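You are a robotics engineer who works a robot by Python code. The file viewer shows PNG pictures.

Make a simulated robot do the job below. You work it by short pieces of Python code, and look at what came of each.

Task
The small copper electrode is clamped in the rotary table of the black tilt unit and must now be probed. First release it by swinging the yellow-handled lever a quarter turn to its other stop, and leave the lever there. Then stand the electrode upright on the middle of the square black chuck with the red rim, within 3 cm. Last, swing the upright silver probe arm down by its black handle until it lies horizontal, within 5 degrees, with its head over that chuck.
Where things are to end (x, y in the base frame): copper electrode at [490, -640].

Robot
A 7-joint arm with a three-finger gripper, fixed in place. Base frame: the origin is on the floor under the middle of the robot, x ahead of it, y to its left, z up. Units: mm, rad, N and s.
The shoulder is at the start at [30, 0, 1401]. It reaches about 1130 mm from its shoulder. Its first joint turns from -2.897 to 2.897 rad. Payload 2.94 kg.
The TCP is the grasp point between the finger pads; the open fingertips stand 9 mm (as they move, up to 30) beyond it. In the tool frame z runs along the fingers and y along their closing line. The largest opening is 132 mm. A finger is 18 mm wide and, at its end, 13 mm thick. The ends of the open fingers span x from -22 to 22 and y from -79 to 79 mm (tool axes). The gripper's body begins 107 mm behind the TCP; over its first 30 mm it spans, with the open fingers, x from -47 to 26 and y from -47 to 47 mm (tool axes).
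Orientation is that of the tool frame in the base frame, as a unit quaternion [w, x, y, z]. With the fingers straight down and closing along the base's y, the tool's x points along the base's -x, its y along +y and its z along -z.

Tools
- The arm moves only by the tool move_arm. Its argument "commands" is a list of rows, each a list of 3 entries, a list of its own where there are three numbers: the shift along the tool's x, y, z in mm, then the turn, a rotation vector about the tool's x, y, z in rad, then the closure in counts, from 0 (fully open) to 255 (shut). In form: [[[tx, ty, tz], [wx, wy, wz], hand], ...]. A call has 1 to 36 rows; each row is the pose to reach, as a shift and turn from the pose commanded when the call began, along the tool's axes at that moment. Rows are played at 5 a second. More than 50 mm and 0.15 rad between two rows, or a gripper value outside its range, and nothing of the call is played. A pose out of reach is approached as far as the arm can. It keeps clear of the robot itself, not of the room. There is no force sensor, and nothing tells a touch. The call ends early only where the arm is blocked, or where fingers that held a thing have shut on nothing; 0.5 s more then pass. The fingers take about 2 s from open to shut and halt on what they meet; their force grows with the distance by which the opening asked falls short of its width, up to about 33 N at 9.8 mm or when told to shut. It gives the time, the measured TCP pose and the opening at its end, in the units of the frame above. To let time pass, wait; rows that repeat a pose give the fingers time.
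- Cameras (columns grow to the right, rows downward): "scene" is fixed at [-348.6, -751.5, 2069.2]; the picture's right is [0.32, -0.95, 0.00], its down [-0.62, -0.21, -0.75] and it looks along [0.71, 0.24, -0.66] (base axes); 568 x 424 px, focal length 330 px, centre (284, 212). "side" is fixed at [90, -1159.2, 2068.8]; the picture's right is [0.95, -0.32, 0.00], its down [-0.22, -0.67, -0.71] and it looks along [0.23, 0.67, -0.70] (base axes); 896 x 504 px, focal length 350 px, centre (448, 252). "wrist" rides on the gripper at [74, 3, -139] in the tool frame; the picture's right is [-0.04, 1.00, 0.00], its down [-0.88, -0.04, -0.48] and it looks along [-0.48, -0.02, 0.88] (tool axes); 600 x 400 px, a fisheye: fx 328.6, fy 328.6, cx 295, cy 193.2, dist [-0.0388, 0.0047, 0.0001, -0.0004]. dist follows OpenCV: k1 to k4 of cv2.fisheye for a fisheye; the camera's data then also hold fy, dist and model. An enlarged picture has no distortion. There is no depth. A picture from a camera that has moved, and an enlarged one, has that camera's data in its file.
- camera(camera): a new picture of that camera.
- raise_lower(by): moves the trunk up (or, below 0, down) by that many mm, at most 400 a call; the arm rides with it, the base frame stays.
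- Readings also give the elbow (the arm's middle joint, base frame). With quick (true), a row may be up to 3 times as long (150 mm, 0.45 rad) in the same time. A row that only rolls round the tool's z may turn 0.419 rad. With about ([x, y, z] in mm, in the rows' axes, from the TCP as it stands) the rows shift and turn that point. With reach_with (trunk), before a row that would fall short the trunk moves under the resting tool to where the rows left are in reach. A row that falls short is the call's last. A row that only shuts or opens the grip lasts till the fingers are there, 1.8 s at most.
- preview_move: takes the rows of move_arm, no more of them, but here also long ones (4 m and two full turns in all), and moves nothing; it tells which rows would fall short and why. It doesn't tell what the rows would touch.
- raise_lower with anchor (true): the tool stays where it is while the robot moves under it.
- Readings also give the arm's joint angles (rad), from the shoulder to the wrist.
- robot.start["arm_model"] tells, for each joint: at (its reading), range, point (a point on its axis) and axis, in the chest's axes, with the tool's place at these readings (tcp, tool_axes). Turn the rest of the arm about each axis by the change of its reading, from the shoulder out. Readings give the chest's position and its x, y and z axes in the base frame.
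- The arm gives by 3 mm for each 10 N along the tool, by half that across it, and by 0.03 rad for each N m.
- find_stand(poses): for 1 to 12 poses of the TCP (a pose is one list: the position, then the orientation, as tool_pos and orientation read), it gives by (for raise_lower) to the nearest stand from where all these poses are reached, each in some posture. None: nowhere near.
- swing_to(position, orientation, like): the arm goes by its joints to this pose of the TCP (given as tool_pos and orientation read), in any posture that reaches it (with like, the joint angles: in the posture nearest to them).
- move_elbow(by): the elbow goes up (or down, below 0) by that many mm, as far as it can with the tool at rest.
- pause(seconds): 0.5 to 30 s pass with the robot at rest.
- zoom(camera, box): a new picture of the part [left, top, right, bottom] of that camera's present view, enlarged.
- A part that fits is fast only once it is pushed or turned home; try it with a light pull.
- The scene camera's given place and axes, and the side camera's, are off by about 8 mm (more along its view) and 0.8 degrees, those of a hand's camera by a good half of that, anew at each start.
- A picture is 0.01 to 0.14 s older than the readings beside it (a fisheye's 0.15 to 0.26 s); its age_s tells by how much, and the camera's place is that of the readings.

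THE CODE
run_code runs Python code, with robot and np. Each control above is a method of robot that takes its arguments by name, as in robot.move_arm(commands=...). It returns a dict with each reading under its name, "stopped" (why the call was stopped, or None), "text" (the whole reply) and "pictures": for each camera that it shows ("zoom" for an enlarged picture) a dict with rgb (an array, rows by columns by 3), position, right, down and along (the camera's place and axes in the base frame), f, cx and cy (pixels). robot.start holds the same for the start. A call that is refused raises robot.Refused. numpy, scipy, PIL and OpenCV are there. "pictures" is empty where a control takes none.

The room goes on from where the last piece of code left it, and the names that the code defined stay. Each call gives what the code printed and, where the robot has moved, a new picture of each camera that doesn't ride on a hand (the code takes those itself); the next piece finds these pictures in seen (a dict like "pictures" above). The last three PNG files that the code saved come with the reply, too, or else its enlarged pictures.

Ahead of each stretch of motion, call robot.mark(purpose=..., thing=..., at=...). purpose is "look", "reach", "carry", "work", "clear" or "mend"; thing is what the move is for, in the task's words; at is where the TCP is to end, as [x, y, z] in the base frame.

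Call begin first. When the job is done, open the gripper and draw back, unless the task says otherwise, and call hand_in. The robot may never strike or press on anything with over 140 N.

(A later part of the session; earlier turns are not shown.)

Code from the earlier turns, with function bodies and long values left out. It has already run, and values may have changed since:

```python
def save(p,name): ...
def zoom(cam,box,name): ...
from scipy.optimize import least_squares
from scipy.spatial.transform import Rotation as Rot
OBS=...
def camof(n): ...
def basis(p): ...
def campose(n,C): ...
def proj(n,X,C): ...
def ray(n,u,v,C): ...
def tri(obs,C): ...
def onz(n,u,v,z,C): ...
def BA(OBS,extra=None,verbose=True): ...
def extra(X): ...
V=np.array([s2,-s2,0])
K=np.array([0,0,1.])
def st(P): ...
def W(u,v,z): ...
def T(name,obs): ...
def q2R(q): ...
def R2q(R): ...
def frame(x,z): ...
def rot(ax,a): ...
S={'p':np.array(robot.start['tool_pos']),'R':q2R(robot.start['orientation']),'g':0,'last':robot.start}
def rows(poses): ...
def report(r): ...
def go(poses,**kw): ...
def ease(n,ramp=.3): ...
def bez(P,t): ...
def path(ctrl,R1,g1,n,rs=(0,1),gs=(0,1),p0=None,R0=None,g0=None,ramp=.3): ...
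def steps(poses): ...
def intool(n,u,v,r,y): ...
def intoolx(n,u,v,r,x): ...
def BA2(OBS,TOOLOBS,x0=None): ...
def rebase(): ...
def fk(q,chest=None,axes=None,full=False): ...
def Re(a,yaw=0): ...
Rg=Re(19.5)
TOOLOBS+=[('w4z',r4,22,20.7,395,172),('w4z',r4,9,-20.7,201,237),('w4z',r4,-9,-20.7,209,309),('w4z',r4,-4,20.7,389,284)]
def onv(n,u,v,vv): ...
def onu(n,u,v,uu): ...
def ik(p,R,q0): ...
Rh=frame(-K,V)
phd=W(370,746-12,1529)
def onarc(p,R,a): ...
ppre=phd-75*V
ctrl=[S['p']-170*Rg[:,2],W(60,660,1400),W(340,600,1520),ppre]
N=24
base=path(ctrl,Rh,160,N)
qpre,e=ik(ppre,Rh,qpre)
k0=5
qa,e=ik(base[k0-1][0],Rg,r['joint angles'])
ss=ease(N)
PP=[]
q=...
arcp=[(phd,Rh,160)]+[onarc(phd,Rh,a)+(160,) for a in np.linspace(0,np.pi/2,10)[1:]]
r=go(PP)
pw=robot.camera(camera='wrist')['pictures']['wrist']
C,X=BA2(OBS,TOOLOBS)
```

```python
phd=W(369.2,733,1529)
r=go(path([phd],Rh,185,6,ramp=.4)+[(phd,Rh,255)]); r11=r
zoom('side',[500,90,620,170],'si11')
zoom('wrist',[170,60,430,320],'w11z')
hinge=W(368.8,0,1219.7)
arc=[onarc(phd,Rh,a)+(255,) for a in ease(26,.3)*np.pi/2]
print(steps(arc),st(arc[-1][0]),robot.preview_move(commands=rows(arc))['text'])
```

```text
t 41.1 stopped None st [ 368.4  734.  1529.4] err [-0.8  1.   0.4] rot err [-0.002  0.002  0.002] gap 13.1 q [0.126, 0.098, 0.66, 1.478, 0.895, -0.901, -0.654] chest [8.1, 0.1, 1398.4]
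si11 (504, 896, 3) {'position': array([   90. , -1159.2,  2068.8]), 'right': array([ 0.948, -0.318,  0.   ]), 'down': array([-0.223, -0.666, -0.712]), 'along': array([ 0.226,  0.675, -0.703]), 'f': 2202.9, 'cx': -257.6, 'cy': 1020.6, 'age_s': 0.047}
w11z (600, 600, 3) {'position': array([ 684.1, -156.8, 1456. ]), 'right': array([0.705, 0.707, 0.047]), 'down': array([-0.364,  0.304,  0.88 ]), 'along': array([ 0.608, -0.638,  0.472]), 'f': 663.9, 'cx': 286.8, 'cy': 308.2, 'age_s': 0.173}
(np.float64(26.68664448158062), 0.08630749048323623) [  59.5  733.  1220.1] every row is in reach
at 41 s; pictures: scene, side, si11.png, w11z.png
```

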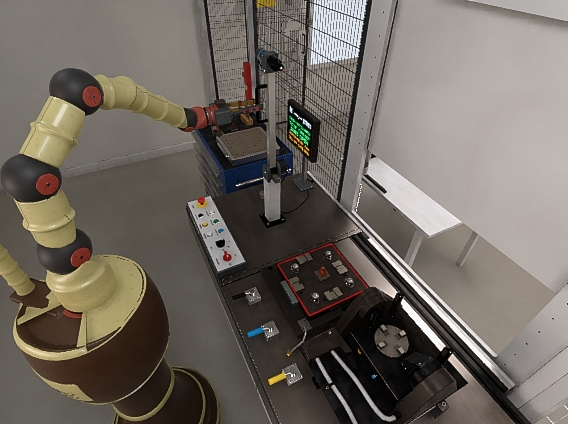

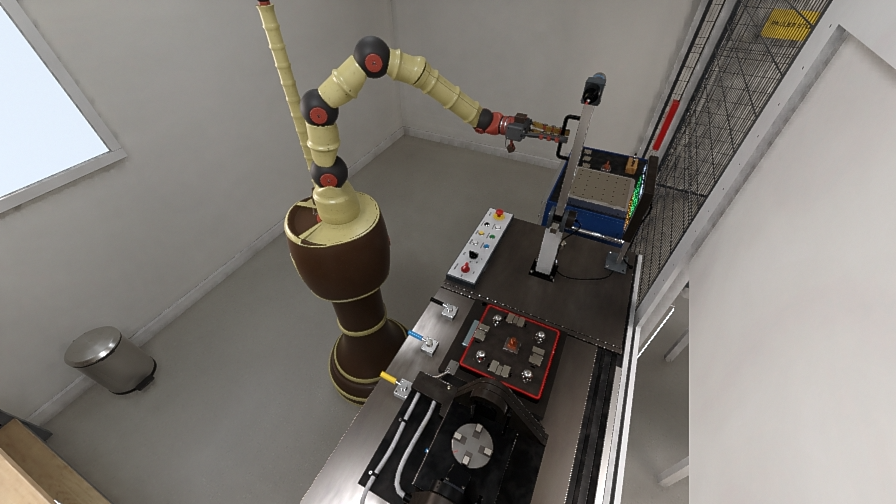

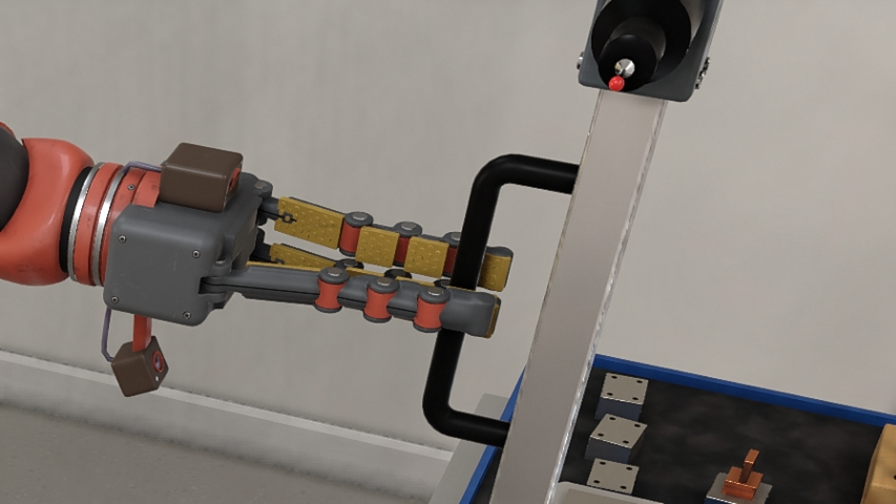

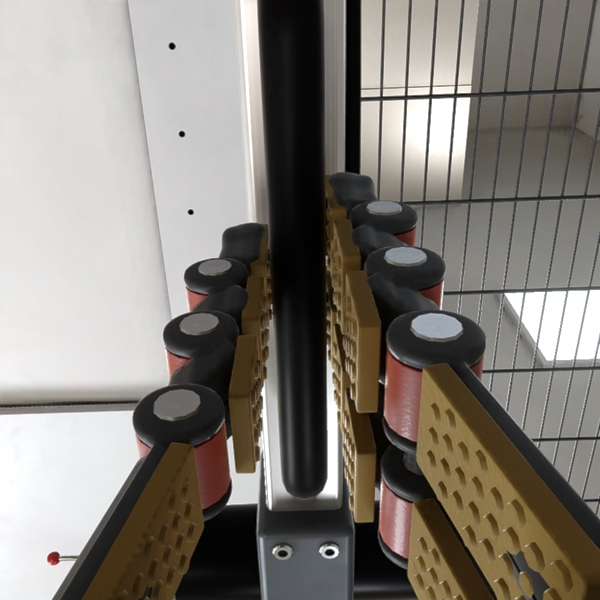

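```python
robot.mark(purpose='work',thing='silver probe arm',at=[float(a) for a in arc[-1][0]])
r=go(arc); r12=r
zoom('scene',[220,140,400,320],'sc12')
zoom('side',[450,200,620,380],'si12')
zoom('wrist',[130,20,470,360],'w12z')
```

```text
t 46.6 stopped None st [  59.5  734.6 1223. ] err [-0.   1.6  2.9] rot err [-0.003  0.012 -0.003] gap 13.1 q [0.714, 0.234, 1.211, 1.395, 0.061, -1.276, 1.552] chest [7.1, -1.6, 1399.1]
sc12 (424, 568, 3) {'position': array([-348.6, -751.5, 2069.2]), 'right': array([ 0.316, -0.949,  0.   ]), 'down': array([-0.625, -0.208, -0.752]), 'along': array([ 0.714,  0.238, -0.659]), 'f': 776.3, 'cx': 222.8, 'cy': 169.6, 'age_s': 0.03}
si12 (504, 896, 3) {'position': array([   90. , -1159.2,  2068.8]), 'right': array([ 0.948, -0.318,  0.   ]), 'down': array([-0.223, -0.666, -0.712]), 'along': array([ 0.226,  0.675, -0.703]), 'f': 979.1, 'cx': 204.4, 'cy': 145.6, 'age_s': 0.027}
w12z (600, 600, 3) {'position': array([ 513.4, -326.2, 1224.3]), 'right': array([-0.031, -0.028,  0.999]), 'down': array([-0.954, -0.297, -0.038]), 'along': array([ 0.298, -0.954, -0.017]), 'f': 454.5, 'cx': 288.6, 'cy': 307.0, 'age_s': 0.188}
at 47 s; pictures: scene, side, sc12.png, si12.png, w12z.png
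```

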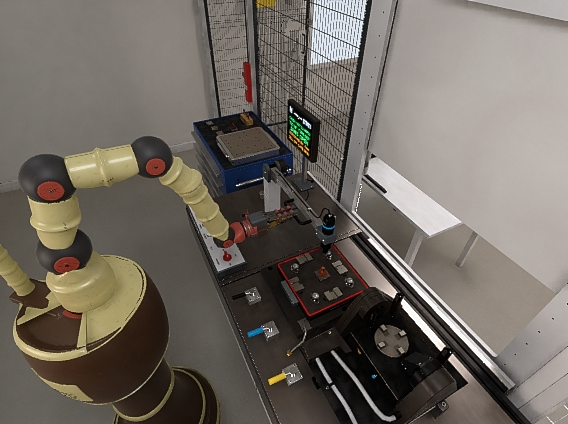

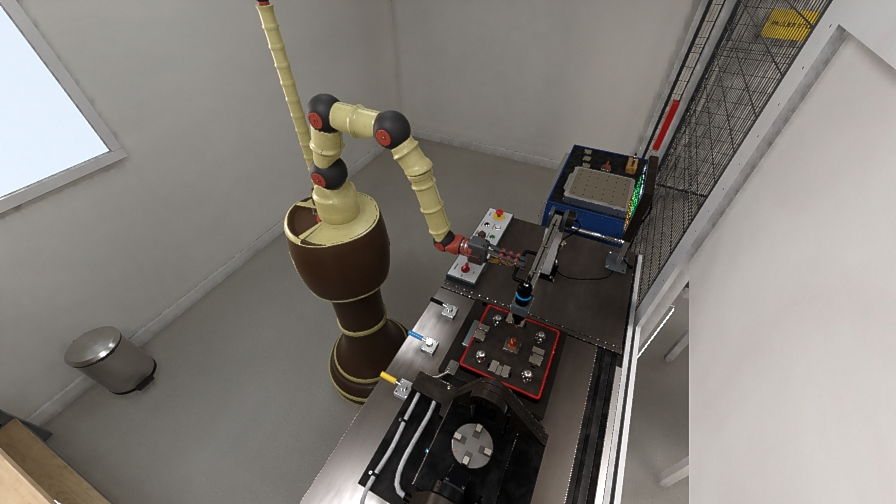

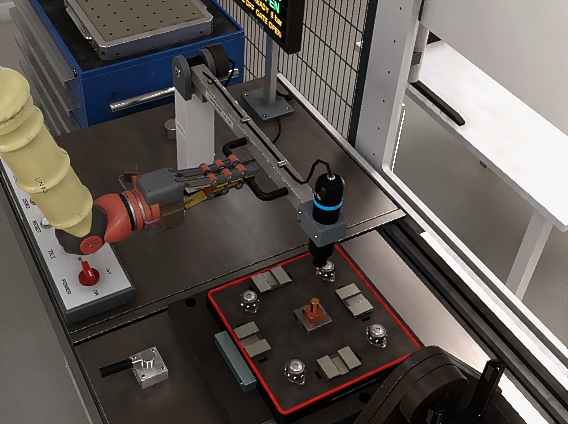

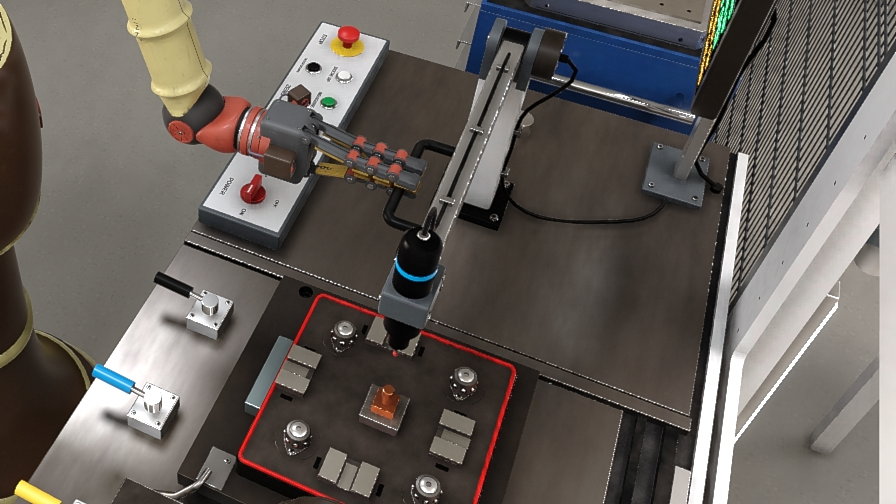

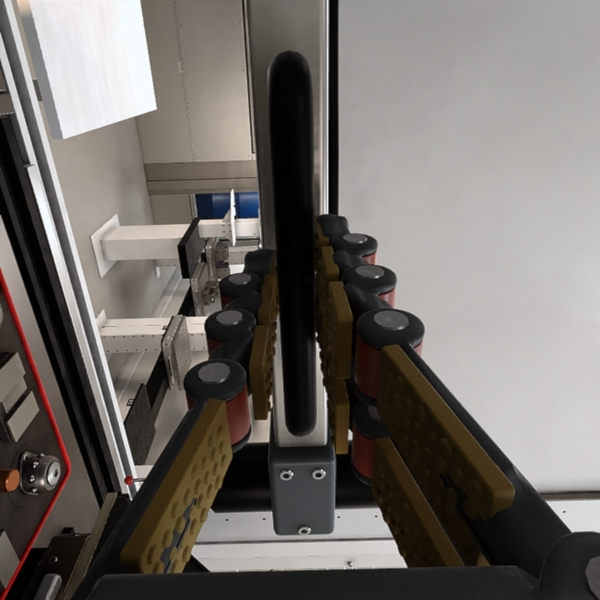

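```python
Pr=T('ruby',[('sc12',319,275),('si12',394.5,353.5),('w12z',129,480.5)])
Ph=T('hs1',[('sc12',317,233.5),('w12z',305,530)])
ang=np.degrees(np.arctan2(Ph[2]-1219.9,368.8-st(Ph)[0])); print('angle above horizontal',ang)
if abs(ang)<2:
    pb=S['p']-110*V+10*K
    robot.mark(purpose='clear',thing='black handle of the probe arm',at=[float(a) for a in pb])
    P=[(S['p'],S['R'],160)]+path([pb],S['R'],0,8,g0=160,ramp=.4)
    r=go(P)
    zoom('scene',[250,150,370,300],'sc13')
    zoom('wrist',[100,20,470,380],'w13z')
    zoom('scene',[275,95,335,165],'sc_disp3')
```

```text
ruby [-103.1  801.2 1108.2] [1.8, 1.7, 3.7]
hs1 [-116.9  776.7 1223.8] [1.2, 3.0]
angle above horizontal 0.4582417035801129
t 50.4 stopped None st [  58.1  622.5 1230.2] err [-1.4 -0.5  0.1] rot err [-0.003  0.003  0.003] gap 132.0 q [0.682, 0.012, 1.323, 1.658, 0.099, -1.429, 1.56] chest [4.4, -1.5, 1397.2]
sc13 (424, 568, 3) {'position': array([-348.6, -751.5, 2069.2]), 'right': array([ 0.316, -0.949,  0.   ]), 'down': array([-0.625, -0.208, -0.752]), 'along': array([ 0.714,  0.238, -0.659]), 'f': 931.6, 'cx': 210.5, 'cy': 175.3, 'age_s': 0.037}
w13z (600, 600, 3) {'position': array([ 434.1, -249.2, 1233. ]), 'right': array([-0.034, -0.029,  0.999]), 'down': array([-0.956, -0.291, -0.041]), 'along': array([ 0.292, -0.956, -0.018]), 'f': 397.3, 'cx': 321.8, 'cy': 284.9, 'age_s': 0.194}
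sc_disp3 (424, 568, 3) {'position': array([-348.6, -751.5, 2069.2]), 'right': array([ 0.316, -0.949,  0.   ]), 'down': array([-0.625, -0.208, -0.752]), 'along': array([ 0.714,  0.238, -0.659]), 'f': 1996.3, 'cx': 156.8, 'cy': 708.7, 'age_s': 0.037}
at 50 s; pictures: scene, side, sc13.png, w13z.png, sc_disp3.png
```

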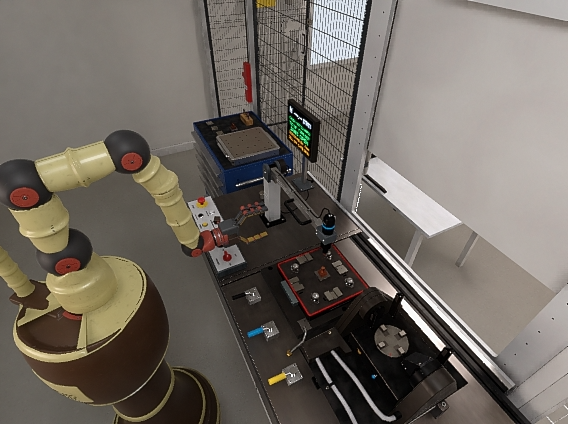

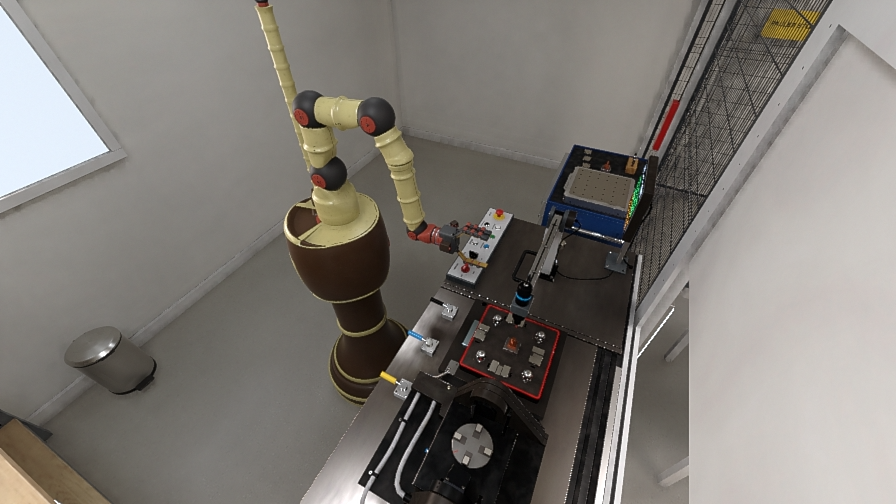

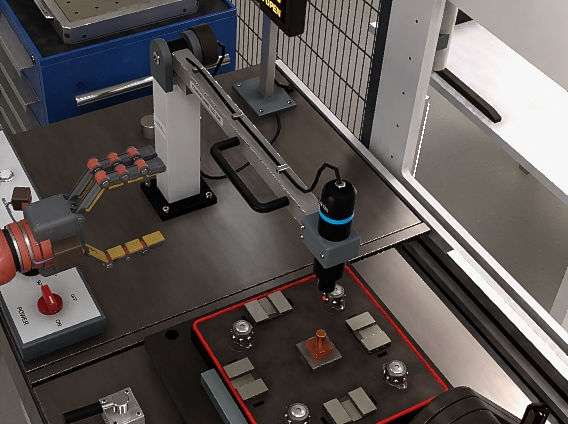

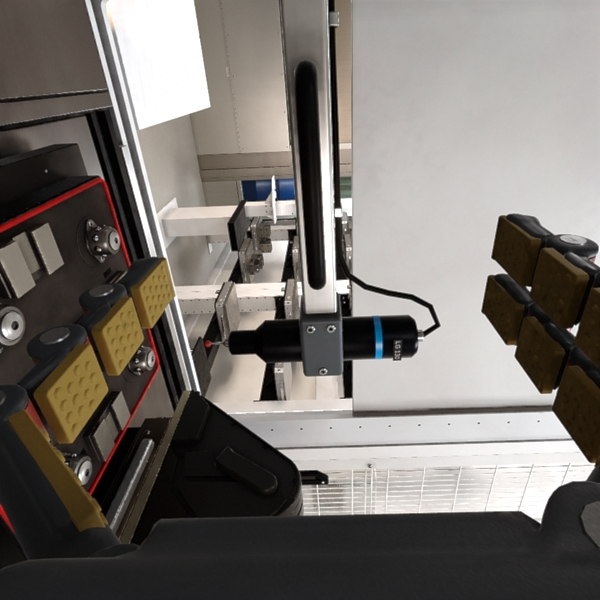

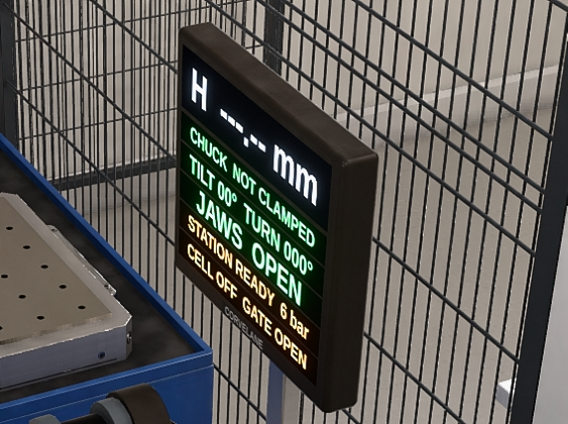

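```python
Ph=T('hs1',[('sc13',323.5,252),('w13z',323,371)])
print('angle',np.degrees(np.arctan2(Ph[2]-1219.9,368.8-st(Ph)[0])))
Pe=T('electrode top',[('sc13',321,333),('si10',457,194)]); print(Pe,np.linalg.norm(Pe[:2]-[490,-640]),np.linalg.norm(Pe[:2]-X['chuck'][:2]))
zoom('side',[360,200,640,470],'si_final')
```

```text
hs1 [-117.2  776.8 1223.4] [1.7, 2.2]
angle 0.41429121548824577
electrode top [-102.   802.6 1034.2] [0.3, 1.2]
[ 495.402 -639.708 1034.237] 5.409523762545095 1.7383408150315438
si_final (504, 896, 3) {'position': array([   90. , -1159.2,  2068.8]), 'right': array([ 0.948, -0.318,  0.   ]), 'down': array([-0.223, -0.666, -0.712]), 'along': array([ 0.226,  0.675, -0.703]), 'f': 652.7, 'cx': 350.9, 'cy': 97.1, 'age_s': 0.034}
at 50 s; pictures: si_final.png
```

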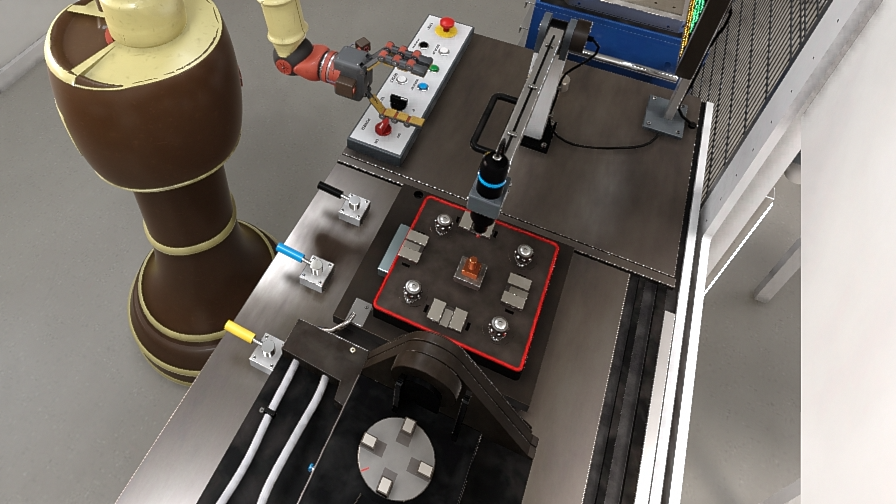

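Request:
hand_in()

```text
Handed in.
```

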